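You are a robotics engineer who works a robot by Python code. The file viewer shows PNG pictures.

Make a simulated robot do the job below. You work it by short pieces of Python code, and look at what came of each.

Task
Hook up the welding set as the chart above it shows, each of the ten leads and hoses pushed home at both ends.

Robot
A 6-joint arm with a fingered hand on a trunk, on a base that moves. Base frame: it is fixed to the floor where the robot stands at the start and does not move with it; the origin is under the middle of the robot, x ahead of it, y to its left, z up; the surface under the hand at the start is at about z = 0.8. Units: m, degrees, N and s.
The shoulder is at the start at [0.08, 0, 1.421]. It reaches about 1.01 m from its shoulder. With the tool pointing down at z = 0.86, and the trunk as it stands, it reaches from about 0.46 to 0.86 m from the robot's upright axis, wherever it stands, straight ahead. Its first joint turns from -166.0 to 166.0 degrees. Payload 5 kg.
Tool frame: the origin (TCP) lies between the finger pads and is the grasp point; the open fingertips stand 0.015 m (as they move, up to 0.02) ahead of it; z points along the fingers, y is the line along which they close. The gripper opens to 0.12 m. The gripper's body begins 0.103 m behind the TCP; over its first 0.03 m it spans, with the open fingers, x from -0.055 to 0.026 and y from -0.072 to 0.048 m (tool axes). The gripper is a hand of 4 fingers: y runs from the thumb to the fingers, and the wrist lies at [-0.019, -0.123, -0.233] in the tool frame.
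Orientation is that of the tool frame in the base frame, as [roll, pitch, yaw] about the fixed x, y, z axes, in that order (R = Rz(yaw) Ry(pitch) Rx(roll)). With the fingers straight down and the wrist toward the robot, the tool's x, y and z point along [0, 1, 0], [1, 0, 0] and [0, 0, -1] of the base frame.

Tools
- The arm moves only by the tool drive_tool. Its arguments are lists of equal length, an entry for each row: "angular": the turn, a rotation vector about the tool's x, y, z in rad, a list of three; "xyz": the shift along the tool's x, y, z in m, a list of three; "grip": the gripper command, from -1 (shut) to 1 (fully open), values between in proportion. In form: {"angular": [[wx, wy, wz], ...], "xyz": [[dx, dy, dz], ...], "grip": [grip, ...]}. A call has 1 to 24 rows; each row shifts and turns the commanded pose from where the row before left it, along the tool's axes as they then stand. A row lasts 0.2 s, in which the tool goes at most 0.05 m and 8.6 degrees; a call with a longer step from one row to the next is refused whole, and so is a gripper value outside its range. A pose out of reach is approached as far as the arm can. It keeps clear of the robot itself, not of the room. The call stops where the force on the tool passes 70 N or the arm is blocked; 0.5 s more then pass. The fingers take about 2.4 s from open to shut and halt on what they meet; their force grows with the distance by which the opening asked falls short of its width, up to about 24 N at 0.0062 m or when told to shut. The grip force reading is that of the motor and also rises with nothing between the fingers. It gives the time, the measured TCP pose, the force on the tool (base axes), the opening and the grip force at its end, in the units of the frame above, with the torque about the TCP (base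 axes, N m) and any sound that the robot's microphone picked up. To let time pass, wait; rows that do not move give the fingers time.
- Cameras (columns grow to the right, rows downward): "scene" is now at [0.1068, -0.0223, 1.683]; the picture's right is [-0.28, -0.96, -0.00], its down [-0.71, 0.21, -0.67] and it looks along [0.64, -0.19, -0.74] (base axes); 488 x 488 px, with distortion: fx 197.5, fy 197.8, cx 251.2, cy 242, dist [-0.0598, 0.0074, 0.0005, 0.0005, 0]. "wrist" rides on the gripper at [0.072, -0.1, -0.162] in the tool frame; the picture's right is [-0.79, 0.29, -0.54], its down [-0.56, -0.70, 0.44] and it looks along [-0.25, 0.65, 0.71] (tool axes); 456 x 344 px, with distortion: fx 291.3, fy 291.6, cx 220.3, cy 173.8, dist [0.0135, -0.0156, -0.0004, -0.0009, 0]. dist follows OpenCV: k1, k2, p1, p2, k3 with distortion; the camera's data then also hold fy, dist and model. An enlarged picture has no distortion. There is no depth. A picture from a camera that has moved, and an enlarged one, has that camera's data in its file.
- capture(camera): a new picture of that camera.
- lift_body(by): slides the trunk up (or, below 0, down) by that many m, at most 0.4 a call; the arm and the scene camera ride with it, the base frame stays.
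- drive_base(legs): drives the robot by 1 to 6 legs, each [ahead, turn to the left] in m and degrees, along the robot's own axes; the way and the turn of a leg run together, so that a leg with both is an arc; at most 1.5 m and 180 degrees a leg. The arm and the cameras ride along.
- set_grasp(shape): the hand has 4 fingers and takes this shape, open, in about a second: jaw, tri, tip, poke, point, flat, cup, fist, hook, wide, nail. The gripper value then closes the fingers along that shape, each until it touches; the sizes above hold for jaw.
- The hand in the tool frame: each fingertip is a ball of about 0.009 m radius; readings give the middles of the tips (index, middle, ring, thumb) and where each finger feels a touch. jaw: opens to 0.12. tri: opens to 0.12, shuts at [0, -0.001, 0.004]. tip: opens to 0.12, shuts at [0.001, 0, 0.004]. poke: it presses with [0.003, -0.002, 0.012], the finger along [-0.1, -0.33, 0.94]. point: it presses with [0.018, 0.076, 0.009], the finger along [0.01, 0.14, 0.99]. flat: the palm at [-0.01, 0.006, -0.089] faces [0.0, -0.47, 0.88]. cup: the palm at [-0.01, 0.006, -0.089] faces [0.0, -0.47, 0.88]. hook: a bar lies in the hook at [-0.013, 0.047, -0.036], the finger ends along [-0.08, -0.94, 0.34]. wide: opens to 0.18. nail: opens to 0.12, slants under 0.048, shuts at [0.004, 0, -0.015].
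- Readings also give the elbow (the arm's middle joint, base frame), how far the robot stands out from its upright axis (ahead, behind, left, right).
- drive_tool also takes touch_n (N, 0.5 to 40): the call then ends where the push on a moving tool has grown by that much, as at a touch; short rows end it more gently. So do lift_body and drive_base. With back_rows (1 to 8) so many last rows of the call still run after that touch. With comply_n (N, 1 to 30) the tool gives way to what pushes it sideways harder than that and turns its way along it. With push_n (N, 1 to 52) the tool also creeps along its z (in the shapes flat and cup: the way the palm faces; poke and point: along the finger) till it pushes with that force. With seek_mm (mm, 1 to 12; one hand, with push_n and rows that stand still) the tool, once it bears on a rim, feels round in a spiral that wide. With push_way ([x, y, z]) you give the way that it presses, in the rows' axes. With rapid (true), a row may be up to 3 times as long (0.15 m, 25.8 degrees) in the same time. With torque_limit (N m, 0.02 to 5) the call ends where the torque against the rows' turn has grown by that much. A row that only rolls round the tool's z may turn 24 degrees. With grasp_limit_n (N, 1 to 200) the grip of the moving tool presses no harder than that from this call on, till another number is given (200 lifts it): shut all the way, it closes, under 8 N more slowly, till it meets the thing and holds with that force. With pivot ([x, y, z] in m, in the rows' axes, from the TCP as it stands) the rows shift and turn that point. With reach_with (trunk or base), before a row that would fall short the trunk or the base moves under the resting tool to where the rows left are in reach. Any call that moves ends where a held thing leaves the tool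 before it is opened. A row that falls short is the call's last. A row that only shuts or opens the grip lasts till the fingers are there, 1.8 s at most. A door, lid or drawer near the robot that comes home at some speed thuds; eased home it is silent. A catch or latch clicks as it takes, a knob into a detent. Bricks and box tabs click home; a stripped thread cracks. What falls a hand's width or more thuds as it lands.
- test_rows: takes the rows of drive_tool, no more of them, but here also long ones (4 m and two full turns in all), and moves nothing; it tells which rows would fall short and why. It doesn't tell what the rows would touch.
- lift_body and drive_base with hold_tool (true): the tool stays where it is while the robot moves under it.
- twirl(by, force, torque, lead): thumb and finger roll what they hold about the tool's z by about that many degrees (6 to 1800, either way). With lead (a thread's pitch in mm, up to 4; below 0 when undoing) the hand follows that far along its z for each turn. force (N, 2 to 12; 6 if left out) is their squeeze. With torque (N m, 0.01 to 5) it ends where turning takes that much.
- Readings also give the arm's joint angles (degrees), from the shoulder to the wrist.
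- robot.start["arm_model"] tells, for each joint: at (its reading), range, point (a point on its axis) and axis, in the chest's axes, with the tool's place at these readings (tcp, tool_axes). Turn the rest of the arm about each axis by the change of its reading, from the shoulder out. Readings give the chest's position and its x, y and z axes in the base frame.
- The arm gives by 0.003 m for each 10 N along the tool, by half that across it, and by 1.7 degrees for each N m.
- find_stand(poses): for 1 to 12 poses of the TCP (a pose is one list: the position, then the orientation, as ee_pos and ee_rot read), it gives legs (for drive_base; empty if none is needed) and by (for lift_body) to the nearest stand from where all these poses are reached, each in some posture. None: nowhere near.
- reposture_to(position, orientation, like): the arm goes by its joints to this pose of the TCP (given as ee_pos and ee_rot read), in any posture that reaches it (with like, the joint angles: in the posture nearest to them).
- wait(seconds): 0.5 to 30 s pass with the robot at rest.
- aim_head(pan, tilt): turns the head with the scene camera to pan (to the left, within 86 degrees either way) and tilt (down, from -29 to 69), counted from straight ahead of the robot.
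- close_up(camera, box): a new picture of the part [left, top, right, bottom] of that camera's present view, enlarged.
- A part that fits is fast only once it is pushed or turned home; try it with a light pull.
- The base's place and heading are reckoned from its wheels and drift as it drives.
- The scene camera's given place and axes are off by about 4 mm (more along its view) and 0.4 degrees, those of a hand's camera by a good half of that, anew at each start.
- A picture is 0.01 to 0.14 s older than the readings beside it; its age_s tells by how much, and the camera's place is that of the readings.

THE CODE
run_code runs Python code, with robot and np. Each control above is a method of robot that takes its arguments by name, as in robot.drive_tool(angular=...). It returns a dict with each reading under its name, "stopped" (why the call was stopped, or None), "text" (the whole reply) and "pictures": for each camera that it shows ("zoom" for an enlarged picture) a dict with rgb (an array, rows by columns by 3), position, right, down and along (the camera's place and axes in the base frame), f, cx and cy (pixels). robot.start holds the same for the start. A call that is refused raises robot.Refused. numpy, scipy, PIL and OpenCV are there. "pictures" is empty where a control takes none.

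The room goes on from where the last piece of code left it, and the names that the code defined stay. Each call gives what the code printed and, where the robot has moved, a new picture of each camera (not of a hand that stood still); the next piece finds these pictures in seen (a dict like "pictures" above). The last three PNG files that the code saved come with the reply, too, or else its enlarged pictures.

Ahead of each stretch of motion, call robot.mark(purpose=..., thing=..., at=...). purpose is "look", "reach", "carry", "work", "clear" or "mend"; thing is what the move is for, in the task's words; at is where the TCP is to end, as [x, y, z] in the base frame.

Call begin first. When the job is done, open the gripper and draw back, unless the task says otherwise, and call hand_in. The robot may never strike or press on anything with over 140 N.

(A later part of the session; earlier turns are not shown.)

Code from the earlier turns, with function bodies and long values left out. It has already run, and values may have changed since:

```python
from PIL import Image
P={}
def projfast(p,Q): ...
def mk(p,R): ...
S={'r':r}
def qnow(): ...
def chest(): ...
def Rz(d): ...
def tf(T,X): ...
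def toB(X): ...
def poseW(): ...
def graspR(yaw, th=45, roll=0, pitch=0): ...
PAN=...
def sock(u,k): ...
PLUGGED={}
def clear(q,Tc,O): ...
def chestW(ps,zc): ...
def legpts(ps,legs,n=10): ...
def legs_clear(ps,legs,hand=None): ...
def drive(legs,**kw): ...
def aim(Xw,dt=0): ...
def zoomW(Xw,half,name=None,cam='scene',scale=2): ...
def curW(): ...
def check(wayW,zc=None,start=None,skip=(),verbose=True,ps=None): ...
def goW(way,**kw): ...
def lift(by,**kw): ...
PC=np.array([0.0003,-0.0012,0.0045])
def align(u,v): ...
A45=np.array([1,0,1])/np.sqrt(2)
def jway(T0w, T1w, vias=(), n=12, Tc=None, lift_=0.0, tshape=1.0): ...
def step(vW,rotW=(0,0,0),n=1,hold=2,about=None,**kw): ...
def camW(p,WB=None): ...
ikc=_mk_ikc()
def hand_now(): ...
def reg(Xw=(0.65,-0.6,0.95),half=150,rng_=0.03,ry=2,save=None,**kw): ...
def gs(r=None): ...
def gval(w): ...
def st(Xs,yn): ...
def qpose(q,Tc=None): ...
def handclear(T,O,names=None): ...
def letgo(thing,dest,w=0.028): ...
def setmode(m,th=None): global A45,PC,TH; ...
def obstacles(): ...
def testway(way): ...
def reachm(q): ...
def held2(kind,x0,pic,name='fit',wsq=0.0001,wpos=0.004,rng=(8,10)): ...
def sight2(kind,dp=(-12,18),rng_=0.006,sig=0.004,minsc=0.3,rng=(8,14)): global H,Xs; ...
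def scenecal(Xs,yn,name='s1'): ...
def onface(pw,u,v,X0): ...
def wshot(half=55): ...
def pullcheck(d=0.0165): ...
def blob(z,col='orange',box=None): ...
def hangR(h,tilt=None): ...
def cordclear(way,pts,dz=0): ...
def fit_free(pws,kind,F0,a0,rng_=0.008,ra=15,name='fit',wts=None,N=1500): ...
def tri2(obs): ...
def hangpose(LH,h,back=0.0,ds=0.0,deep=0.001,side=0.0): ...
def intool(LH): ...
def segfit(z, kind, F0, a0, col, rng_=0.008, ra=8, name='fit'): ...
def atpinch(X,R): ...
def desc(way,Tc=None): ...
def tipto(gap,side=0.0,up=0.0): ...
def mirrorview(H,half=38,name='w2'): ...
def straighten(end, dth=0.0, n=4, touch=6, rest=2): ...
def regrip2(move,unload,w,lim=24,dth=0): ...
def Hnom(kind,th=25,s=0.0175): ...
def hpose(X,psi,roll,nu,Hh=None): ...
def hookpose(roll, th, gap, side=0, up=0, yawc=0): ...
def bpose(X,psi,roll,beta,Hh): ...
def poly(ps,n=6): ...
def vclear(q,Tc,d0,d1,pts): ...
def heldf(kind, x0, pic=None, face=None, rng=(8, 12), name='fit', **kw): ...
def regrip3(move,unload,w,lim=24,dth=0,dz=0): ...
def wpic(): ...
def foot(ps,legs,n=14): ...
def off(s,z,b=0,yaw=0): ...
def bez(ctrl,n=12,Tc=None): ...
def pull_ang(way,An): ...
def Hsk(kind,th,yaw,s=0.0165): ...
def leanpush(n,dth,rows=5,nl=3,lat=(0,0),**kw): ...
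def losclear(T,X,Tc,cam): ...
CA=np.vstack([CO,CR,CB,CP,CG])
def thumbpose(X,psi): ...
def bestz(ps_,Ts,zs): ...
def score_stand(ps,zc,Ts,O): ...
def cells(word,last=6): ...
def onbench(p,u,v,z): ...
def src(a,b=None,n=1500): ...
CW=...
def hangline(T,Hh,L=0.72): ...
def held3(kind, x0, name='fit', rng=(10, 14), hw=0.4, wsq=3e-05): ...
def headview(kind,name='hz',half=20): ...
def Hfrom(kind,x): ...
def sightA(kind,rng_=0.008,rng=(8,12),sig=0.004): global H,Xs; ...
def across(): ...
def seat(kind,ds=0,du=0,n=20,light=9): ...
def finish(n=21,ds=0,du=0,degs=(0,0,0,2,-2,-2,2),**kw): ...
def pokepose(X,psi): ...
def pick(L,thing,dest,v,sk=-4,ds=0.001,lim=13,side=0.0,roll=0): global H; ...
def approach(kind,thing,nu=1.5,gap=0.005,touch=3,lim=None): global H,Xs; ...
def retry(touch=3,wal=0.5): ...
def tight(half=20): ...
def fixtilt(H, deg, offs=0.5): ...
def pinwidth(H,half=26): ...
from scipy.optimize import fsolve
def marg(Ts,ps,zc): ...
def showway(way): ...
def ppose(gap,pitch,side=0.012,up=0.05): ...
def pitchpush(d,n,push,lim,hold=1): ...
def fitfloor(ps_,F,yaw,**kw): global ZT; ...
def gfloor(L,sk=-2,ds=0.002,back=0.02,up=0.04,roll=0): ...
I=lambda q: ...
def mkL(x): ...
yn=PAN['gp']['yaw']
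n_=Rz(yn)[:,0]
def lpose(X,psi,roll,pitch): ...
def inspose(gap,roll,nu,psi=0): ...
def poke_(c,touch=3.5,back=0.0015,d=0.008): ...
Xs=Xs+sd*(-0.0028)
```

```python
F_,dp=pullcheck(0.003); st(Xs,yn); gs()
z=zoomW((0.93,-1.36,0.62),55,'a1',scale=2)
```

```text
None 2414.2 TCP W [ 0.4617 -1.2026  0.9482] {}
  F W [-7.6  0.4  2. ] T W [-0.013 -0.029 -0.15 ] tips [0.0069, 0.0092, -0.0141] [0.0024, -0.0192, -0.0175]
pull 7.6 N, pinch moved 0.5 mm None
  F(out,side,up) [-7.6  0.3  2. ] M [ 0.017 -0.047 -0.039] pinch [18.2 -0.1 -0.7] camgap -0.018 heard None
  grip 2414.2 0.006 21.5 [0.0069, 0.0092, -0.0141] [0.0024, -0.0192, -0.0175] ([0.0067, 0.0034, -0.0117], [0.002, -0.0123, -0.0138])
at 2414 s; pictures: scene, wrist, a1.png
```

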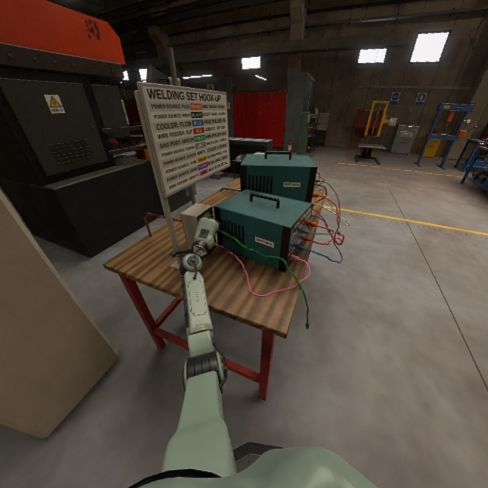

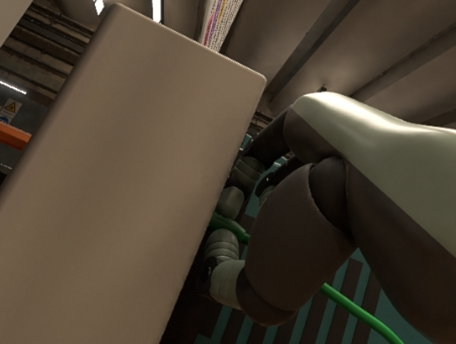

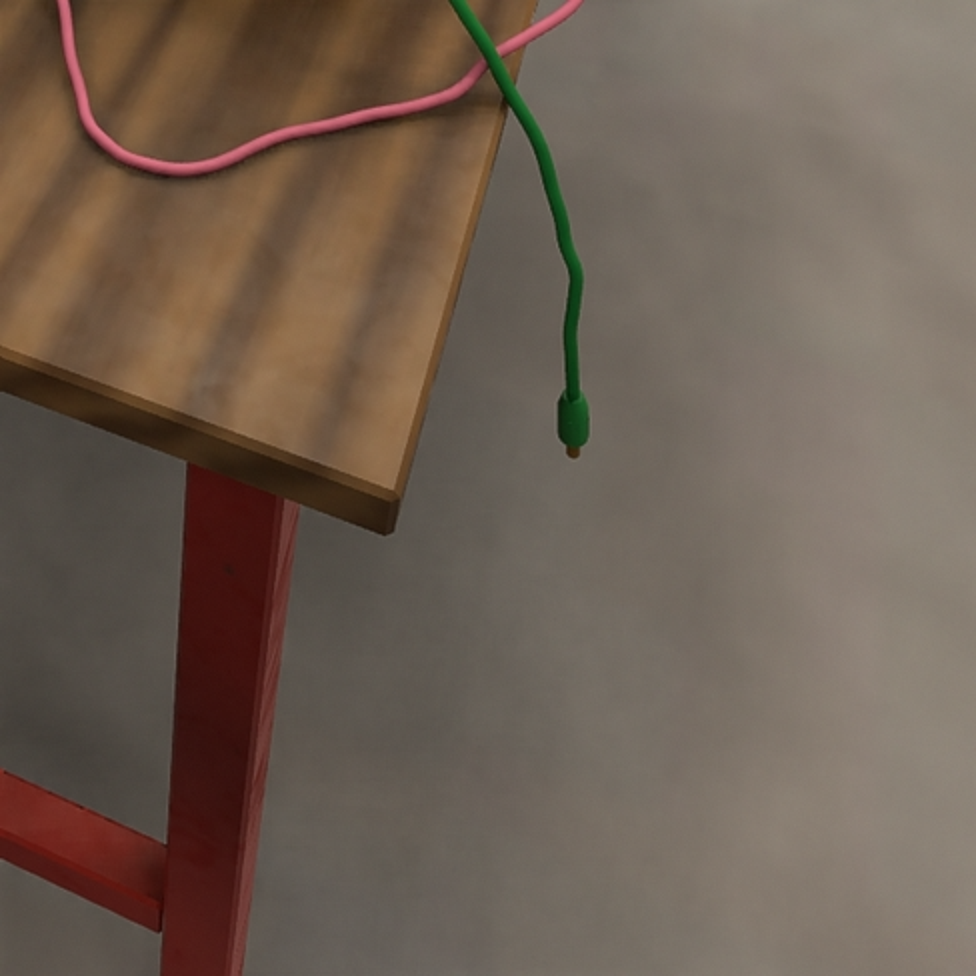

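```python
PLUGGED['gp ARGON']=(Xs.copy(),yn); pa=camW(P['a1'])
for z_ in (0.5,0.55,0.6): print(onbench(pa,574/2,437/2,z_).round(3))
print('edge',onbench(pa,510/2,100/2,0.803).round(3))
T_=curW().copy(); T_[:3,3]-=n_*0.003; T1=T_.copy(); T1[:3,3]+=-T_[:3,2]*0.035+n_*0.002; T2=T_.copy(); T2[:3,3]+=-T_[:3,2]*0.08+n_*0.03+[0,0,0.015]
QM=np.array([58,10,122,-30,-45,20.]); print(tf(qpose(QM),PC))
way=[T1,T2]+jway(T2,qpose(QM),[T2[:3,3]+[0.08,-0.07,0.05]],n=8); ck=check(way,skip=('plug gp ARGON',)); CGr=poly([(0.475,-1.215,0.95),(0.6,-1.23,0.915),(0.75,-1.27,0.86),(0.9,-1.31,0.805),(0.96,-1.35,0.72),(1.0,-1.38,0.58)]); print(cordclear(way[2:],CGr)); desc(way[1::2])
if ck and ck[0]>3 and ck[1]>0.005 and testway(way):
    step(-n_*0.003,n=1,hold=0); letgo('green hose plug at GAS POST ARGON',way[-1][:3,3],w=0.028); gs()
    r=goW(way,vmax=0.04,quiet=True); print(r['stopped'],qnow().round(0)); z=zoomW(Xs+n_*0.02,16,'a2',scale=2)
```

```text
[ 0.978 -1.237  0.5  ]
[ 0.975 -1.272  0.55 ]
[ 0.972 -1.307  0.6  ]
edge [ 0.905 -1.282  0.803]
[ 0.7987 -1.3172  0.8942]
joint margin 12 [ 51.  14. 123. -35. -50.  22.] clear 0.015 ('gp', 'thIP') max step 5 end q [ 58.  10. 122. -30. -45.  20.]
0.031
  pinch [ 0.51 -1.29  1.  ] nose yaw 177 up 3 U up -27 [35, 32, 99, -51, -41, 45]
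  pinch [ 0.55 -1.32  1.02] nose yaw 173 up -0 U up -29 [35, 29, 109, -47, -50, 35]
  pinch [ 0.62 -1.33  1.  ] nose yaw 169 up -3 U up -31 [38, 25, 118, -43, -54, 28]
  pinch [ 0.7  -1.33  0.96] nose yaw 166 up -7 U up -33 [46, 18, 123, -38, -54, 24]
  pinch [ 0.8  -1.32  0.89] nose yaw 163 up -10 U up -34 [58, 10, 122, -30, -45, 20]
every row is in reach
   None 2414.6 TCP W [ 0.4615 -1.2024  0.9484] {}
  F W [-3.3  0.3  1.3] T W [-0.052  0.047 -0.07 ] tips [0.0069, 0.0092, -0.0141] [0.0012, -0.0189, -0.0168]
  grip 2416.4 0.0312 0.0 [0.0039, 0.0238, -0.0153] [0.003, -0.0246, -0.0168] None
None [ 58.  10. 121. -29. -44.  20.]
at 2419 s; pictures: scene, wrist, a2.png
```

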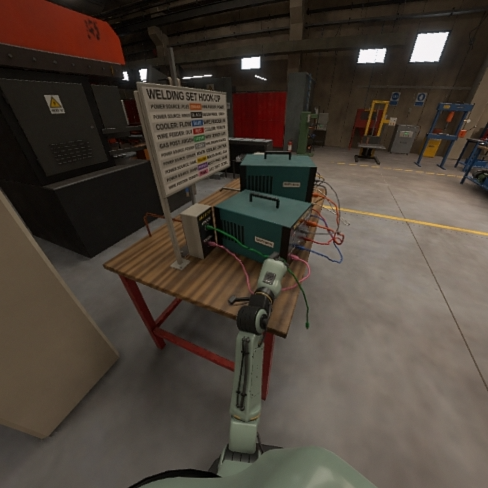

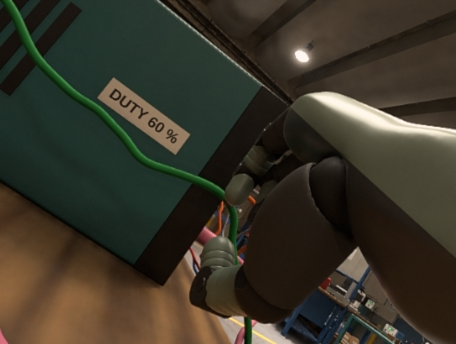

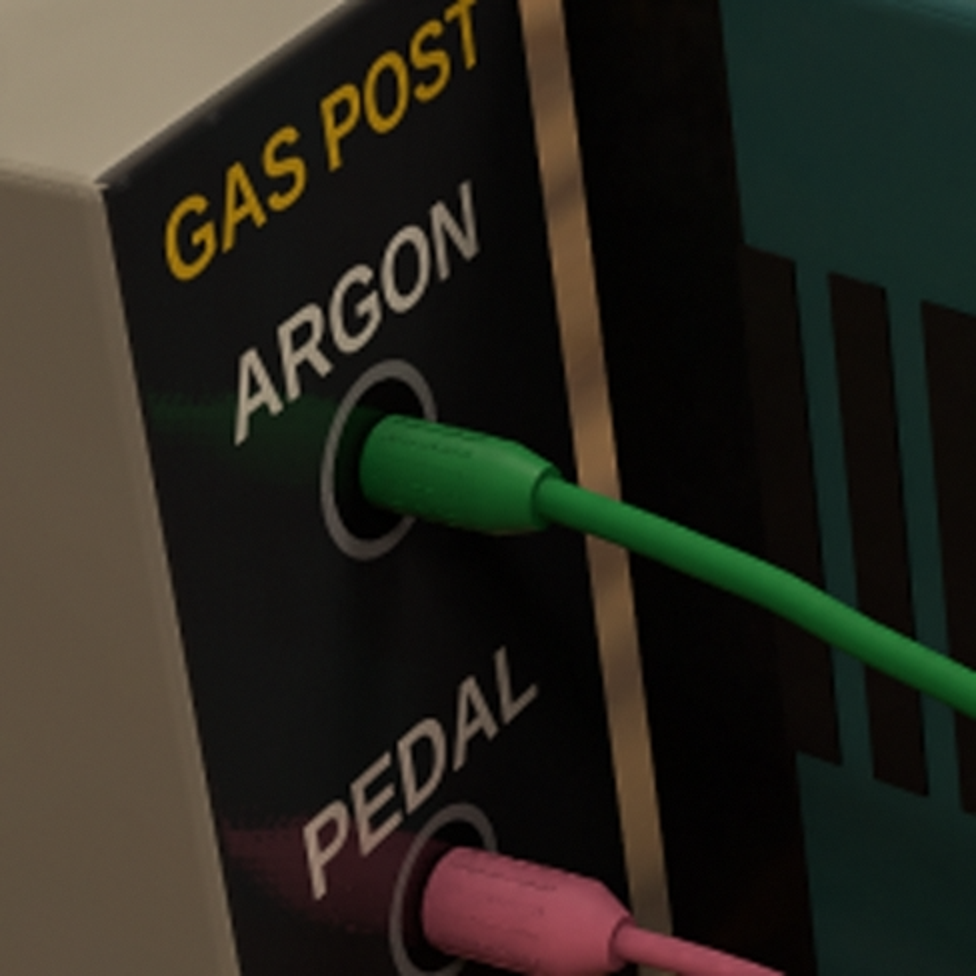

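```python
ps=poseW(); LH0=dict(F=np.array([0.975,-1.28,0.56]),a=np.array([0,0,-1.]),kind='gas'); setmode('nail',18); O=obstacles(); Of={k:O[k] for k in ('table','legFL','wf')}
for zc in (0.95,1.1,1.15,1.2,1.25,1.3,1.35):
    o=[]
    for h in range(20,131,15):
        Ts=[hangpose(LH0,h,b,ds=0.002) for b in (0.08,0.0)]; m,qs=marg(Ts,ps,zc)
        if m>5: o.append((h,round(m),I(qs[1]),round(float(min(clear(q,chestW(ps,zc),Of)[0] for q in qs)),2)))
    print(zc); [print('    ',x) for x in o]
```

```text
0.95
     (20, 37, [64, 16, 96, -52, -55, -31], -0.06)
     (35, 25, [70, 11, 103, -30, -44, -51], -0.06)
     (50, 19, [78, 9, 106, 3, -40, -82], -0.03)
     (65, 17, [86, 10, 105, 34, -46, -111], 0.0)
     (80, 22, [93, 14, 100, 55, -59, -130], 0.03)
     (95, 30, [98, 20, 90, 67, -74, -142], 0.06)
     (110, 20, [100, 29, 77, 75, -88, -152], 0.08)
     (125, 7, [100, 39, 59, 77, -101, -163], 0.09)
1.1
     (20, 39, [64, 15, 73, -71, -43, -2], -0.06)
     (35, 29, [70, 9, 81, -54, -25, -22], -0.06)
     (50, 20, [78, 7, 84, 7, -15, -86], -0.03)
     (65, 22, [86, 8, 83, 58, -29, -140], 0.0)
     (80, 15, [93, 12, 77, 71, -48, -157], 0.03)
1.15
     (20, 41, [64, 17, 62, -81, -41, 12], -0.06)
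     (35, 26, [70, 11, 70, -73, -21, -1], -0.06)
     (50, 11, [78, 8, 74, 17, -6, -96], -0.03)
     (65, 14, [86, 9, 72, 74, -25, -158], 0.0)
1.2
     (20, 32, [64, 21, 46, -95, -40, 30], -0.06)
     (35, 25, [70, 14, 57, -100, -20, 28], -0.06)
     (50, 9, [78, 11, 61, 153, -4, 128], -0.03)
1.25
     (35, 18, [70, 20, 37, -129, -26, 59], -0.06)
     (65, 12, [86, 18, 41, 121, -28, 151], 0.0)
1.3
1.35
at 2419 s; pictures: none, as the robot has not moved
```

```python
Hn=Hnom('gas',18,0.017); Xg=sock('wf','GAS'); yg=PAN['wf']['yaw']
def gaspose(gap,roll,nu,Hh,psi=0,X=None):
    R=graspR(yg+180+psi,TH,roll,nu)@align(Hh['a'],A45); return mk((Xg if X is None else X)+Rz(yg)[:,0]*gap-R@Hh['tip'],R)
IG=[gaspose(0.035,-50,4,Hn),gaspose(-0.015,-50,0,Hn)]; HG={h:[hangpose(LH0,h,b,ds=0.002) for b in (0.07,0.0)] for h in range(70,200,10)}; res=[]
for d in (1.2,1.3,1.4,1.5):
    for l in (-1.9,-1.8,-1.7,-1.6,-1.5):
        if np.hypot(d-0.9,l+1.49)<0.42: continue
        for hd in (170,200):
            ps_=(d,l,hd)
            for zc in (1.15,1.2,1.25,1.3):
                g,qg=marg(IG,ps_,zc)
                if g<12: continue
                for h,Ts in HG.items():
                    m,qs=marg(Ts,ps_,zc)
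                    if m>10 and qs[1][5]>60 and qs[0][5]>60 and qs[1][3]>0:
                        c=min(clear(q,chestW(np.array(ps_,float),zc),Of)[0] for q in qs); res.append((min(m,g),ps_,zc,h,round(float(c),2),[I(q) for q in qs],I(qg[1])))
res.sort(key=lambda t:-t[0])
for t in [t for t in res if t[4]>=0.04][:16]: print(round(t[0]),*t[1:])
```

```text
22 (1.4, -1.7, 200) 1.3 110 0.08 [[79, -3, 58, 123, -32, 146], [81, 9, 44, 124, -35, 144]] [56, 23, 81, -76, -51, 82]
22 (1.3, -1.8, 170) 1.3 100 0.06 [[63, -3, 58, 118, -35, 150], [65, 8, 44, 119, -37, 147]] [39, 17, 89, -66, -40, 73]
22 (1.5, -1.6, 200) 1.3 120 0.09 [[60, -3, 58, 136, -26, 137], [64, 8, 45, 133, -30, 138]] [42, 28, 72, -83, -64, 89]
22 (1.2, -1.8, 200) 1.3 90 0.05 [[104, -2, 57, 117, -36, 150], [105, 9, 43, 119, -38, 147]] [81, 14, 94, -53, -31, 61]
21 (1.5, -1.7, 200) 1.25 110 0.08 [[64, 1, 64, 129, -16, 148], [69, 12, 50, 127, -21, 147]] [51, 37, 66, -79, -56, 85]
20 (1.2, -1.9, 200) 1.25 80 0.04 [[98, 6, 58, 124, -19, 152], [102, 18, 40, 129, -25, 145]] [86, 29, 80, -45, -28, 54]
20 (1.4, -1.5, 200) 1.3 170 0.12 [[99, 5, 49, 68, -95, 152], [88, 11, 40, 75, -86, 152]] [35, 10, 99, -82, -72, 80]
19 (1.4, -1.8, 170) 1.25 100 0.06 [[46, -2, 68, 125, -17, 152], [50, 8, 55, 122, -21, 153]] [31, 29, 80, -70, -48, 74]
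19 (1.5, -1.6, 170) 1.3 130 0.09 [[35, -6, 61, 116, -36, 151], [36, 5, 49, 116, -38, 149]] [8, 26, 76, -83, -68, 88]
19 (1.5, -1.6, 200) 1.3 130 0.09 [[70, -1, 56, 111, -40, 153], [70, 11, 41, 115, -42, 148]] [42, 28, 72, -83, -64, 89]
18 (1.2, -1.9, 170) 1.25 80 0.04 [[67, 0, 66, 122, -18, 154], [71, 10, 53, 121, -22, 153]] [55, 23, 89, -43, -31, 51]
18 (1.3, -1.8, 200) 1.25 90 0.05 [[85, -4, 69, 125, -16, 151], [90, 6, 58, 121, -21, 154]] [72, 24, 88, -59, -40, 64]
18 (1.4, -1.8, 200) 1.25 100 0.07 [[79, 4, 61, 121, -20, 154], [82, 15, 45, 124, -24, 149]] [64, 34, 71, -71, -44, 78]
17 (1.5, -1.7, 170) 1.25 110 0.08 [[29, -3, 69, 143, -12, 135], [35, 6, 58, 131, -17, 146]] [18, 33, 73, -79, -60, 82]
17 (1.4, -1.7, 170) 1.3 110 0.08 [[44, -8, 63, 129, -29, 142], [48, 2, 52, 125, -32, 145]] [23, 19, 87, -76, -55, 81]
17 (1.2, -1.8, 170) 1.3 90 0.05 [[74, -8, 63, 117, -36, 150], [75, 2, 52, 116, -37, 150]] [49, 9, 101, -53, -34, 60]
at 2419 s; pictures: none, as the robot has not moved
```

```python
z=zoomW((0.975,-1.28,0.6),20,'h1',scale=0); ph1=camW(z)
robot.mark(purpose='reach',thing='free plug of the green hose',at=toB(hangpose(LH0,103)[:3,3]).tolist())
lift(0.16); ps=poseW()
def mkL(x): return [[-0.12,x[0]],[x[1],192-ps[2]-x[0]]]
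x=fsolve(lambda x:legpts(ps,mkL(x),1)[-1][:2]-[1.35,-1.83],[42,-0.28]); Lg=[[round(float(a),3),round(float(b),1)] for a,b in mkL(x)]; lc=legs_clear(ps,Lg,hand_now()); print(Lg,legpts(ps,Lg,1).round(2),lc)
if lc[0]>0.38 and lc[1]>0.04:
    drive(Lg); aim((0.85,-1.25,0.8)); x=reg((0.7,-1.15,0.9),half=110,rng_=0.05,ry=3,save='reg'); z=zoomW((0.975,-1.28,0.62),30,'h2',scale=2); ph2=camW(z)
Image.fromarray(P['h1']['rgb']).resize((976,976),Image.BICUBIC).save('h1.png')
```

```text
stopped: None | time_s: 2421.9 | ee_pos: [0.6565, -0.4458, 1.0413] | chest position: [0.2924, -1.0236, 1.2807]
[[-0.12, 50.9], [-0.268, -23.5]] [[  1.11  -1.94 215.46]
 [  1.35  -1.83 191.96]] (np.float64(0.48059934607357485), np.float64(0.08324758877077915))
stopped: None | time_s: 2426.9 | ee_pos: [0.7079, -0.538, 1.0419] | force: [0.7, 0.6, 0.3] | robot x, y, heading: [0.6267, -1.2147, 141.7]
  W [   1.3545   -1.8388 -170.3377]
register [0.009  0.0015 0.216 ] score 0.703
  at [   1.3636   -1.837  -170.1217]
at 2428 s; pictures: scene, wrist, reg.png, h2.png, h1.png
```

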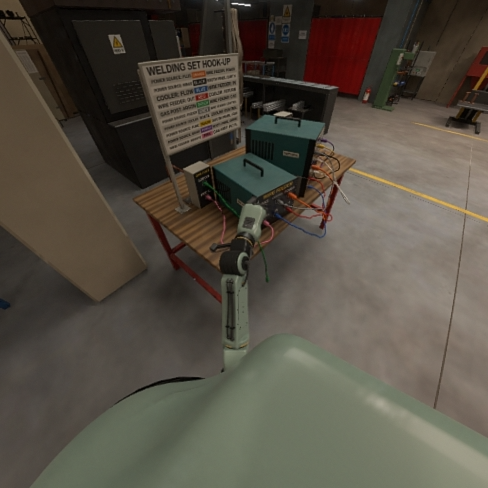

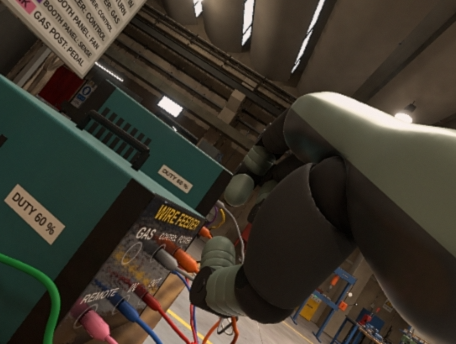

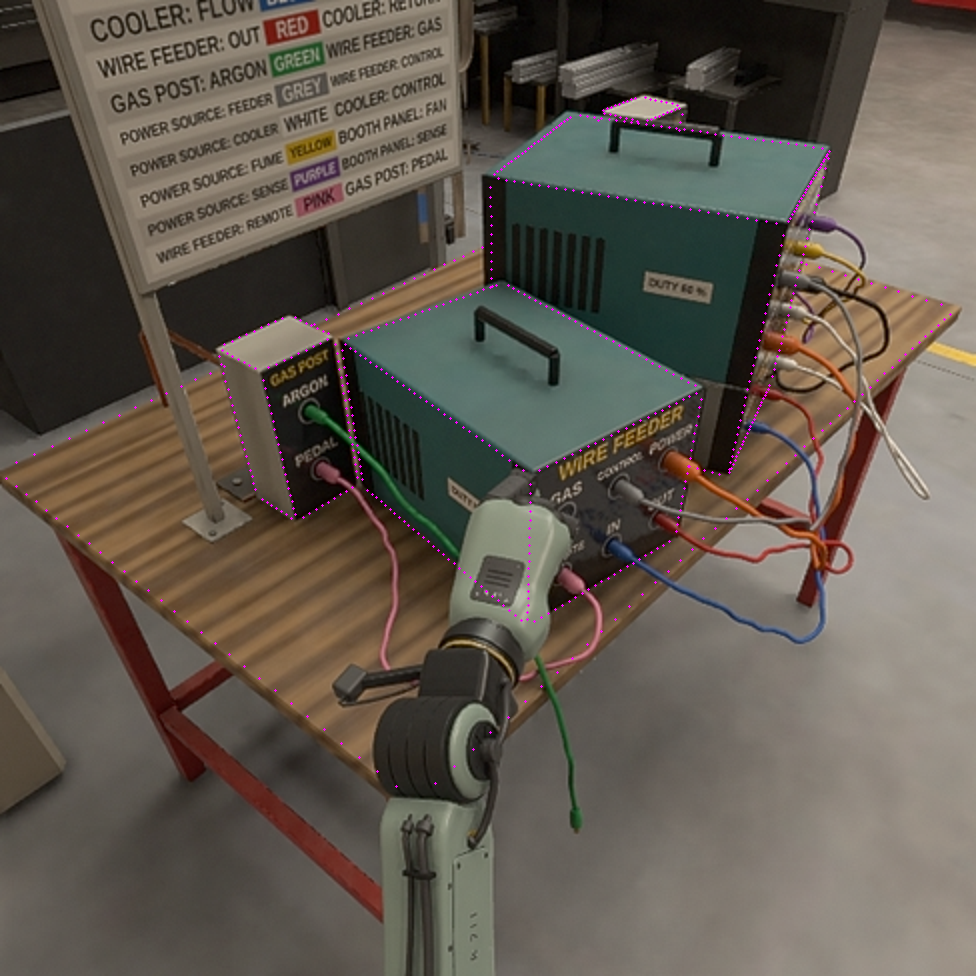

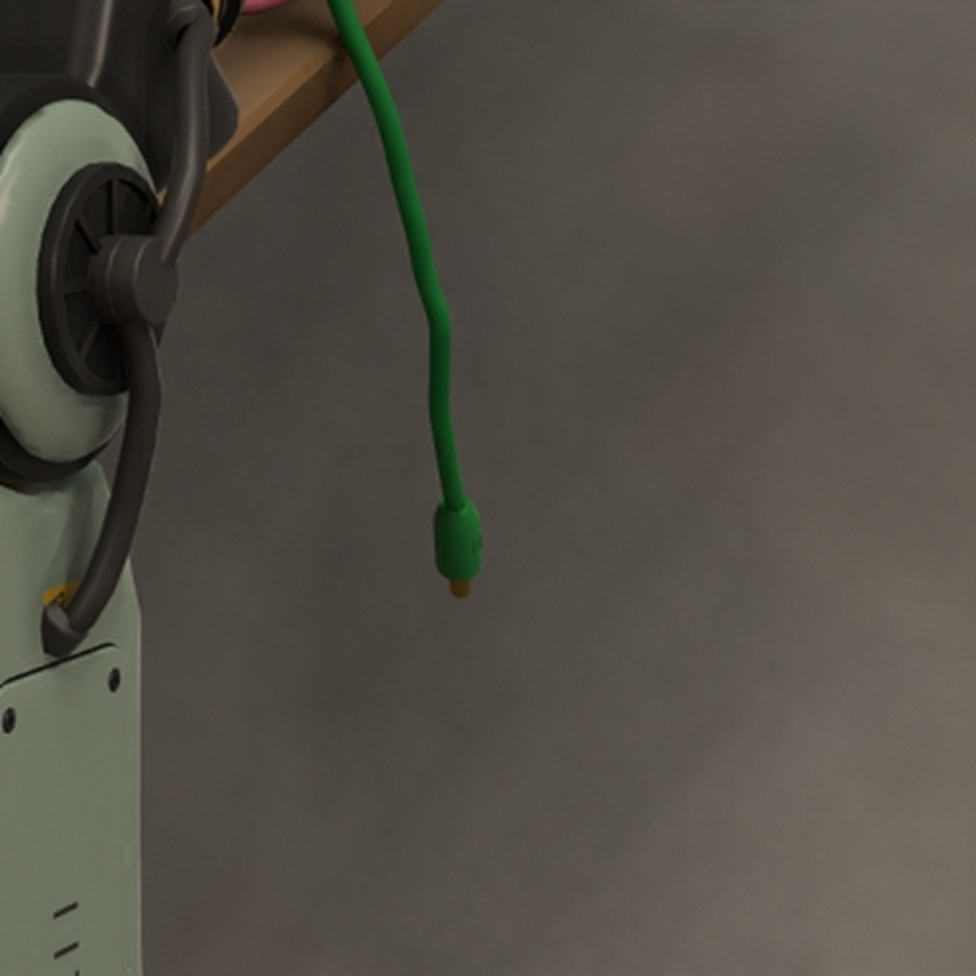

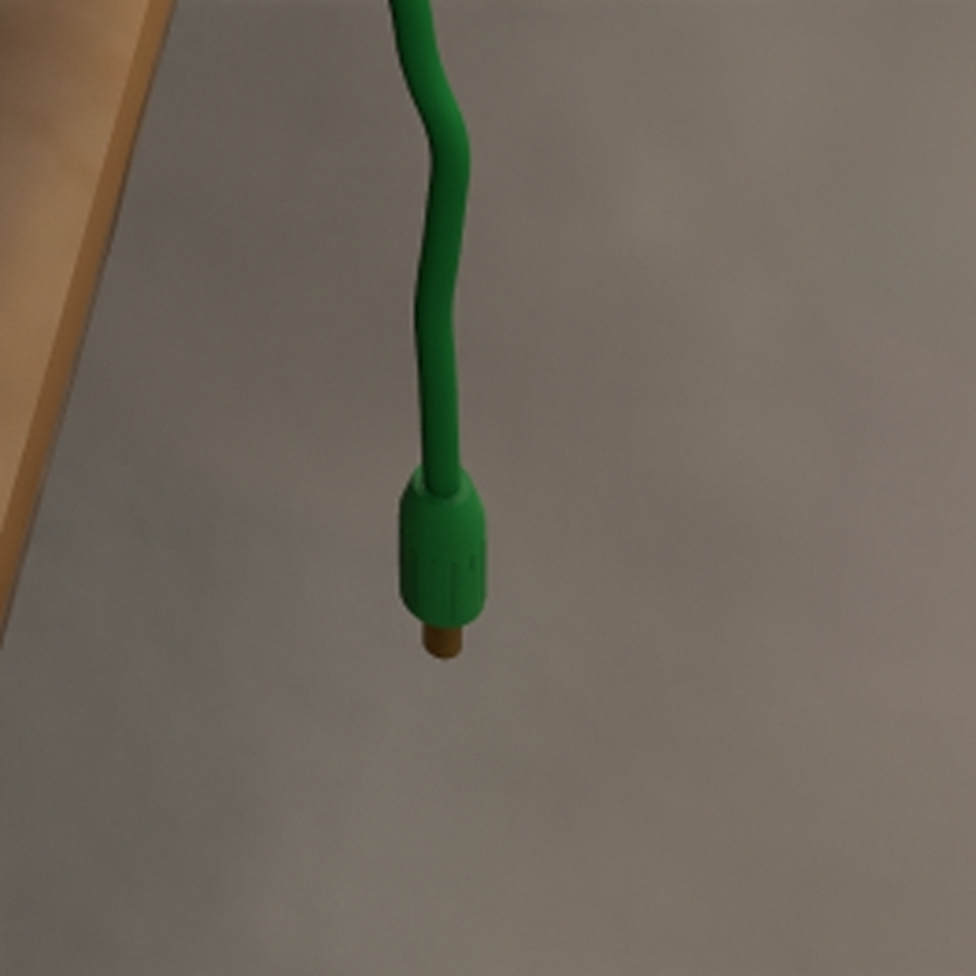

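```python
Xt=tri2([(ph1,(443/2,648/2)),(ph2,(460/2,591/2))]); Xb=tri2([(ph1,(441/2,486/2)),(ph2,(455/2,505/2))]); print(Xt,Xb,np.linalg.norm(Xt-Xb),projfast(ph1,Xt)*2,projfast(ph2,Xt)*2)
a0=(Xt-Xb)/np.linalg.norm(Xt-Xb); LH=fit_free([ph2,ph1],'gas',Xt-a0*0.015,a0,rng_=0.004,ra=10,N=2000,name=None)
ps=poseW(); zc0=S['r']['chest position'][2]
for zc in (1.25,1.28,1.31):
    for h in (95,105,115):
        m,qs=marg([hangpose(LH,h,b,ds=0.002) for b in (0.07,0.0)],ps,zc); print(zc,h,round(m),qs and [I(q) for q in qs],qs and round(float(min(clear(q,chestW(ps,zc),Of)[0] for q in qs)),2))
    print('   gas',[(round(m),qs and I(qs[1])) for m,qs in [marg(IG,ps,zc)]])
```

```text
[ 0.9754 -1.2861  0.5563] [ 0.9674 -1.283   0.6011] 0.0455476520950095 [[442.3435 643.7794]] [[459.4172 593.2723]]
free F [ 0.9727 -1.2854  0.571 ] a [ 0.17  -0.073 -0.983] score 0.76 others [(0.76, [-0.0, 0.0, 0.0]), (0.76, [-0.0, 0.0, 0.0]), (0.76, [-0.0, 0.0, 0.0]), (0.76, [-0.0, 0.0, 0.0])]
1.25 95 15 [[69, 2, 73, 48, -14, -135], [73, 12, 58, 68, -15, -157]] 0.05
1.25 105 5 [[77, 3, 73, 65, -30, -157], [78, 14, 56, 74, -29, -167]] 0.07
1.25 115 -2 [[84, 6, 70, 69, -45, -165], [83, 18, 51, 76, -42, -174]] 0.08
   gas [(43, [58, 32, 74, -67, -41, 74])]
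1.28 95 -2 [[69, 4, 65, 71, -11, -159], [73, 15, 48, 96, -14, 174]] 0.05
1.28 105 -5 [[77, 5, 65, 75, -28, -168], [78, 18, 46, 88, -28, 177]] 0.07
1.28 115 -2 [[84, 8, 62, 75, -43, -173], [83, 22, 38, 85, -41, 174]] 0.08
   gas [(41, [58, 31, 70, -72, -39, 81])]
1.31 95 7 [[69, 7, 56, 107, -11, 165], [73, 21, 33, 128, -18, 141]] 0.05
1.31 105 -6 [[77, 7, 56, 88, -27, 178], [78, 24, 29, 107, -29, 155]] 0.07
1.31 115 -99 None None
   gas [(40, [58, 31, 66, -78, -38, 88])]
at 2428 s; pictures: none, as the robot has not moved
```

```python
for th in (15,18):
    setmode('nail',th)
    for ps_ in (ps,legpts(ps,[[0.08,-25]],1)[-1]):
        res=[]
        for zc in np.arange(1.26,1.345,0.01):
            for h in range(80,111,3):
                Ts=[hangpose(LH,h,b,ds=0.002) for b in (0.05,0.0)]; m,qs=marg(Ts,ps_,zc)
                if m>5 and min(qs[0][5],qs[1][5])>60: res.append((round(m,1),round(zc,2),h,[I(q) for q in qs],round(reachm(qs[1])*1000),round(float(min(clear(q,chestW(ps_,zc),Of)[0] for q in qs)),3)))
        res.sort(key=lambda t:-t[0]); print(th,ps_.round(2)); [print('   ',t) for t in res[:3]]
setmode('nail',18)
```

```text
15 [   1.36   -1.84 -170.12]
    (np.float64(16.2), np.float64(1.3), 95, [[70, 9, 52, 120, -13, 149], [73, 19, 36, 131, -19, 136]], 16, 0.053)
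    (np.float64(14.8), np.float64(1.3), 92, [[68, 9, 52, 140, -10, 131], [72, 19, 36, 144, -16, 125]], 16, 0.05)
    (np.float64(13.1), np.float64(1.29), 92, [[68, 8, 55, 129, -8, 142], [72, 17, 41, 136, -14, 134]], 24, 0.05)
15 [   1.28   -1.83 -195.12]
    (np.float64(23.0), np.float64(1.33), 95, [[54, 2, 55, 116, -22, 149], [56, 11, 43, 121, -25, 143]], 26, 0.053)
    (np.float64(22.9), np.float64(1.33), 92, [[52, 2, 55, 127, -18, 140], [55, 10, 43, 129, -22, 136]], 27, 0.05)
    (np.float64(21.6), np.float64(1.32), 92, [[52, 0, 59, 121, -17, 146], [55, 9, 48, 123, -20, 142]], 36, 0.05)
18 [   1.36   -1.84 -170.12]
    (np.float64(13.0), np.float64(1.31), 92, [[68, 10, 50, 130, -9, 143], [72, 21, 33, 141, -15, 130]], 13, 0.05)
    (np.float64(12.5), np.float64(1.31), 95, [[70, 10, 51, 111, -12, 159], [73, 21, 33, 128, -18, 141]], 13, 0.053)
    (np.float64(12.2), np.float64(1.3), 92, [[68, 9, 54, 115, -7, 158], [72, 18, 39, 130, -13, 141]], 21, 0.05)
18 [   1.28   -1.83 -195.12]
    (np.float64(21.6), np.float64(1.34), 92, [[52, 2, 54, 121, -17, 147], [55, 11, 41, 126, -21, 141]], 24, 0.05)
    (np.float64(18.4), np.float64(1.34), 89, [[49, 3, 54, 138, -13, 133], [53, 11, 41, 137, -18, 132]], 24, 0.048)
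    (np.float64(17.2), np.float64(1.33), 92, [[52, 1, 58, 114, -16, 155], [55, 10, 46, 118, -19, 149]], 33, 0.05)
at 2428 s; pictures: none, as the robot has not moved
```

```python
setmode('nail',18); Lg=[[0.08,-25]]
lift(1.34-S['r']['chest position'][2]); lc=legs_clear(poseW(),Lg,hand_now()); print(lc)
if lc[1]>0.03:
    drive(Lg); aim((0.85,-1.25,0.8)); x=reg((0.7,-1.15,0.9),half=110,rng_=0.03,ry=2,save=None); z=zoomW(LH['F']+[0,0,0.01],20,'h3',scale=0)
    LH=fit_free([camW(z),ph1],'gas',LH['F'],LH['a'],rng_=0.006,ra=5,N=1500,name=None)
HH=92; Tc=S['WB']@chest(); Ci=np.linalg.inv(Tc); Tpre=hangpose(LH,HH,0.06,ds=0.002); qp=ikc(Ci@Tpre); print(I(qp),I(ikc(Ci@hangpose(LH,HH,0,ds=0.002))))
CGr=poly([(0.475,-1.215,0.95),(0.6,-1.23,0.915),(0.75,-1.25,0.89),(0.85,-1.265,0.87),(0.905,-1.282,0.803),(0.955,-1.28,0.70),(0.967,-1.283,0.60),(0.975,-1.286,0.556)]); CAll=np.vstack([CA,CW,CGr])
way=bez([qnow(),[78,10,118,0,-42,60],[88,0,98,80,-38,130],[68,-4,60,118,-22,148],qp],n=20); ck=check(way); print(cordclear(way,CAll),[tf(T,PC).round(2).tolist() for T in way[1::3]]); ok=testway(way)
```

```text
stopped: None | time_s: 2429.4 | ee_pos: [0.7062, -0.5379, 1.1023] | chest position: [0.6266, -1.2154, 1.3403]
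(np.float64(0.5153597481093951), np.float64(0.12864778886921358))
stopped: None | time_s: 2431.6 | ee_pos: [0.9295, -0.5708, 1.102] | force: [0.0, 0.6, 0.0] | robot x, y, heading: [0.578, -1.1543, 117.3]
  W [  1.2863  -1.833  165.4783]
register [-0.0072 -0.006  -0.5622] score 0.733
  at [  1.2785  -1.8398 164.9161]
free F [ 0.9732 -1.2813  0.5642] a [ 0.167 -0.104 -0.98 ] score 0.52 others [(0.52, [8.0, 2.0, 1.0]), (0.52, [8.0, 2.0, 1.0]), (0.52, [8.0, 2.0, 1.0]), (0.52, [8.0, 2.0, 1.0])]
[54, 3, 54, 113, -18, 155] [57, 15, 36, 123, -23, 142]
joint margin 14 [ 59.  10. 121. -29. -44.  22.] clear 0.048 ('legFL', 'idxPIP') max step 3 end q [ 54.   3.  54. 113. -18. 155.]
0.025 [[1.1, -1.19, 1.09], [1.11, -1.18, 1.04], [1.11, -1.19, 0.98], [1.1, -1.2, 0.88], [1.08, -1.24, 0.74], [1.03, -1.3, 0.63], [0.97, -1.34, 0.59]]
every row is in reach
at 2433 s; pictures: scene, wrist, 2551_zoom.png, 2553_zoom.png
```

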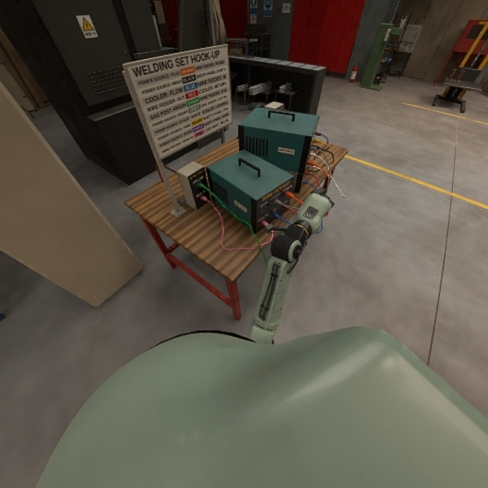

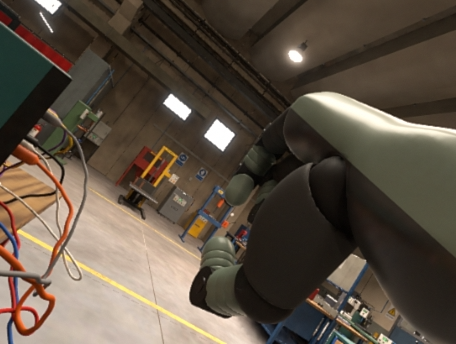

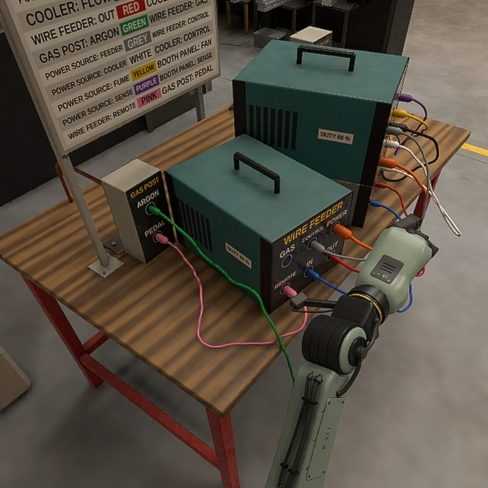

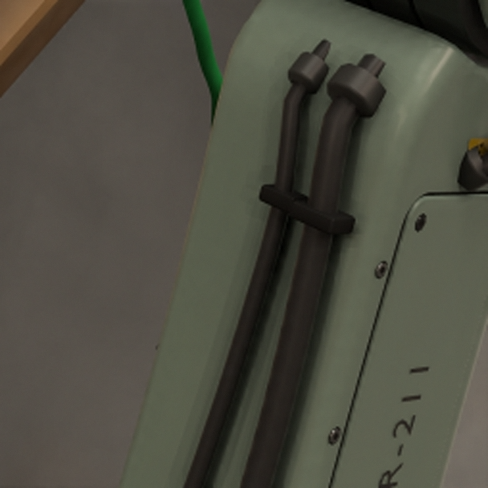

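```python
LH=dict(F=np.array([0.9727,-1.2854,0.571]),a=np.array([0.17,-0.073,-0.983]),kind='gas'); LH['a']/=np.linalg.norm(LH['a'])
Tpre=hangpose(LH,HH,0.065,ds=0.002); qp=ikc(Ci@Tpre); print(I(qp))
way=bez([qnow(),[80,8,118,0,-42,60],[92,-2,100,80,-38,130],[68,-12,62,116,-22,150],qp],n=20); ck=check(way)
cl=[vclear(ikc(Ci@T),Tc,0,0,CAll)[0] for T in way]; print(cl[::2],cl[-1],[tf(T,PC).round(2).tolist() for T in way[1::3]])
if ck and ck[0]>3 and ck[1]>0.03 and min(cl)>0.03 and testway(way):
    S['grip']=gval(0.032); r=goW(way,grip=S['grip'],vmax=0.04,wmax=8.4,quiet=True); print(r['stopped'],qnow().round(0))
    z=zoomW(LH['F']+[0,0,0.012],70,'w1',cam='wrist',scale=0); pw1=camW(z); LH1=fit_free([pw1],'gas',LH['F'],LH['a'],rng_=0.014,ra=8,N=2000); intool(LH1)
```

```text
[53, 1, 56, 118, -17, 150]
joint margin 14 [ 59.  10. 121. -29. -44.  22.] clear 0.045 ('legFL', 'idxPIP') max step 3 end q [ 53.   1.  56. 118. -17. 150.]
[0.253, 0.244, 0.233, 0.21, 0.158, 0.114, 0.1, 0.07, 0.06, 0.066] 0.07 [[1.11, -1.19, 1.08], [1.12, -1.19, 1.03], [1.13, -1.2, 0.96], [1.12, -1.23, 0.85], [1.09, -1.28, 0.72], [1.04, -1.34, 0.62], [0.97, -1.35, 0.59]]
every row is in reach
None [ 52.   1.  56. 118. -17. 150.]
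free F [ 0.9703 -1.2916  0.5775] a [ 0.136 -0.02  -0.99 ] score 0.62 others [(0.62, [-6.0, -3.0, 1.0]), (0.62, [-6.0, -3.0, 1.0]), (0.62, [-6.0, -3.0, 1.0]), (0.62, [-7.0, 1.0, 0.0])]
axis off pinch: y -4.6 up(toward palm) -57.5, behind face 14.0 yaw 1.7 th_eff 21.5
at 2441 s; pictures: scene, wrist, fit.png
```

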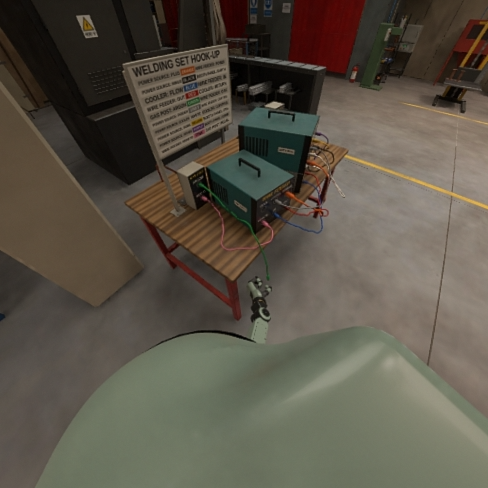

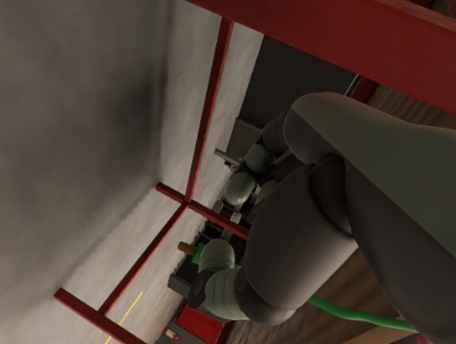

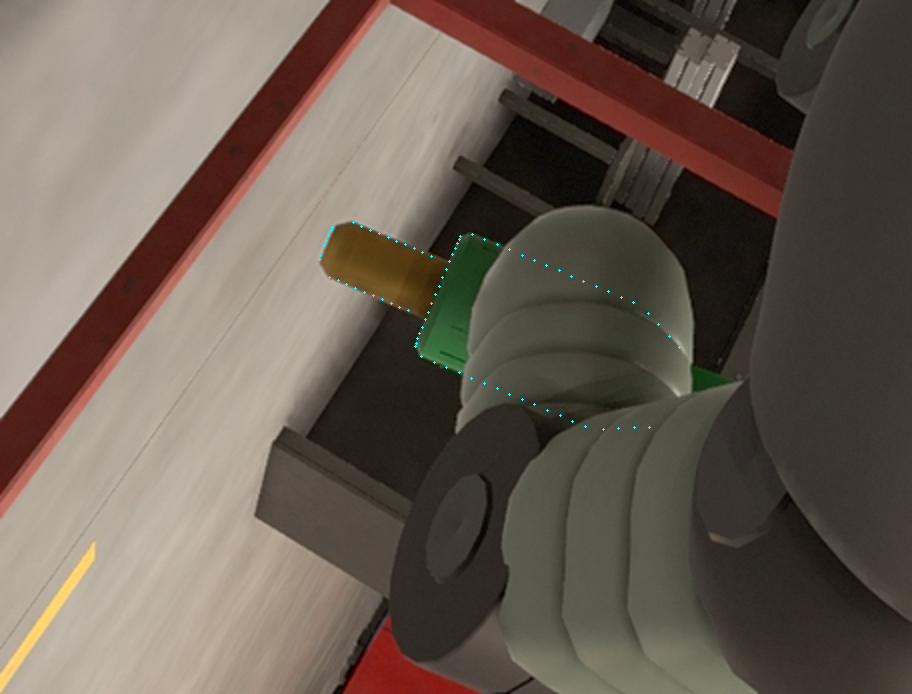

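```python
zs=zoomW(LH1['F']+[0,-0.02,0.02],22,'a1',scale=2); ph3=camW(zs)
LH2=fit_free([pw1,ph3],'gas',LH1['F'],LH1['a'],rng_=0.008,ra=6,N=2000,wts=[1,0.6],name=None); intool(LH2)
print('tips in head zoom',(projfast(ph3,tf(curW(),np.array(S['r']['fingertips'])[[0,3]]))*2).round(0),'plug',(projfast(ph3,LH2['F'])*2).round(0))
LH=dict(F=(LH2['F']*2+LH1['F'])/3,a=(LH2['a']+LH['a'])/np.linalg.norm(LH2['a']+LH['a']),kind='gas')
T=hangpose(LH,HH,0.022,ds=0.002); way=jway(curW(),T,n=4); ck=check(way+[hangpose(LH,HH,0,ds=0.002)])
if ck and ck[0]>3:
    r=goW(way,vmax=0.02,wmax=6,quiet=True); print(r['stopped'],qnow().round(0))
    z=zoomW(LH['F']+[0,0,0.012],60,'w2',cam='wrist',scale=0); pw2=camW(z); LH=fit_free([pw2,pw1],'gas',LH['F'],LH['a'],rng_=0.007,ra=6,wts=[1,0.5]); intool(LH)
```

```text
free F [ 0.9711 -1.2925  0.5777] a [ 0.151 -0.095 -0.984] score 0.54 others [(0.54, [-0.0, 4.0, 0.0]), (0.54, [-0.0, 4.0, 0.0]), (0.53, [-1.0, 2.0, 1.0]), (0.53, [-1.0, 2.0, 1.0])]
axis off pinch: y -5.2 up(toward palm) -57.5, behind face 9.7 yaw 1.0 th_eff 17.1
tips in head zoom [[316. 546.]
 [492. 635.]] plug [[530. 460.]]
joint margin 19 [ 54.   5.  52. 115. -19. 153.] clear 0.045 ('legFL', 'idxPIP') max step 4 end q [ 56.  10.  45. 118. -21. 149.]
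None [ 55.   6.  51. 114. -19. 153.]
free F [ 0.9714 -1.2964  0.5789] a [ 0.132 -0.024 -0.991] score 0.61 others [(0.61, [-5.0, -4.0, 1.0]), (0.61, [-5.0, -4.0, 1.0]), (0.61, [-5.0, -4.0, 1.0]), (0.6, [-3.0, -3.0, 0.0])]
axis off pinch: y -2.4 up(toward palm) -17.3, behind face 17.4 yaw 1.5 th_eff 21.4
at 2442 s; pictures: scene, wrist, a1.png, fit.png
```

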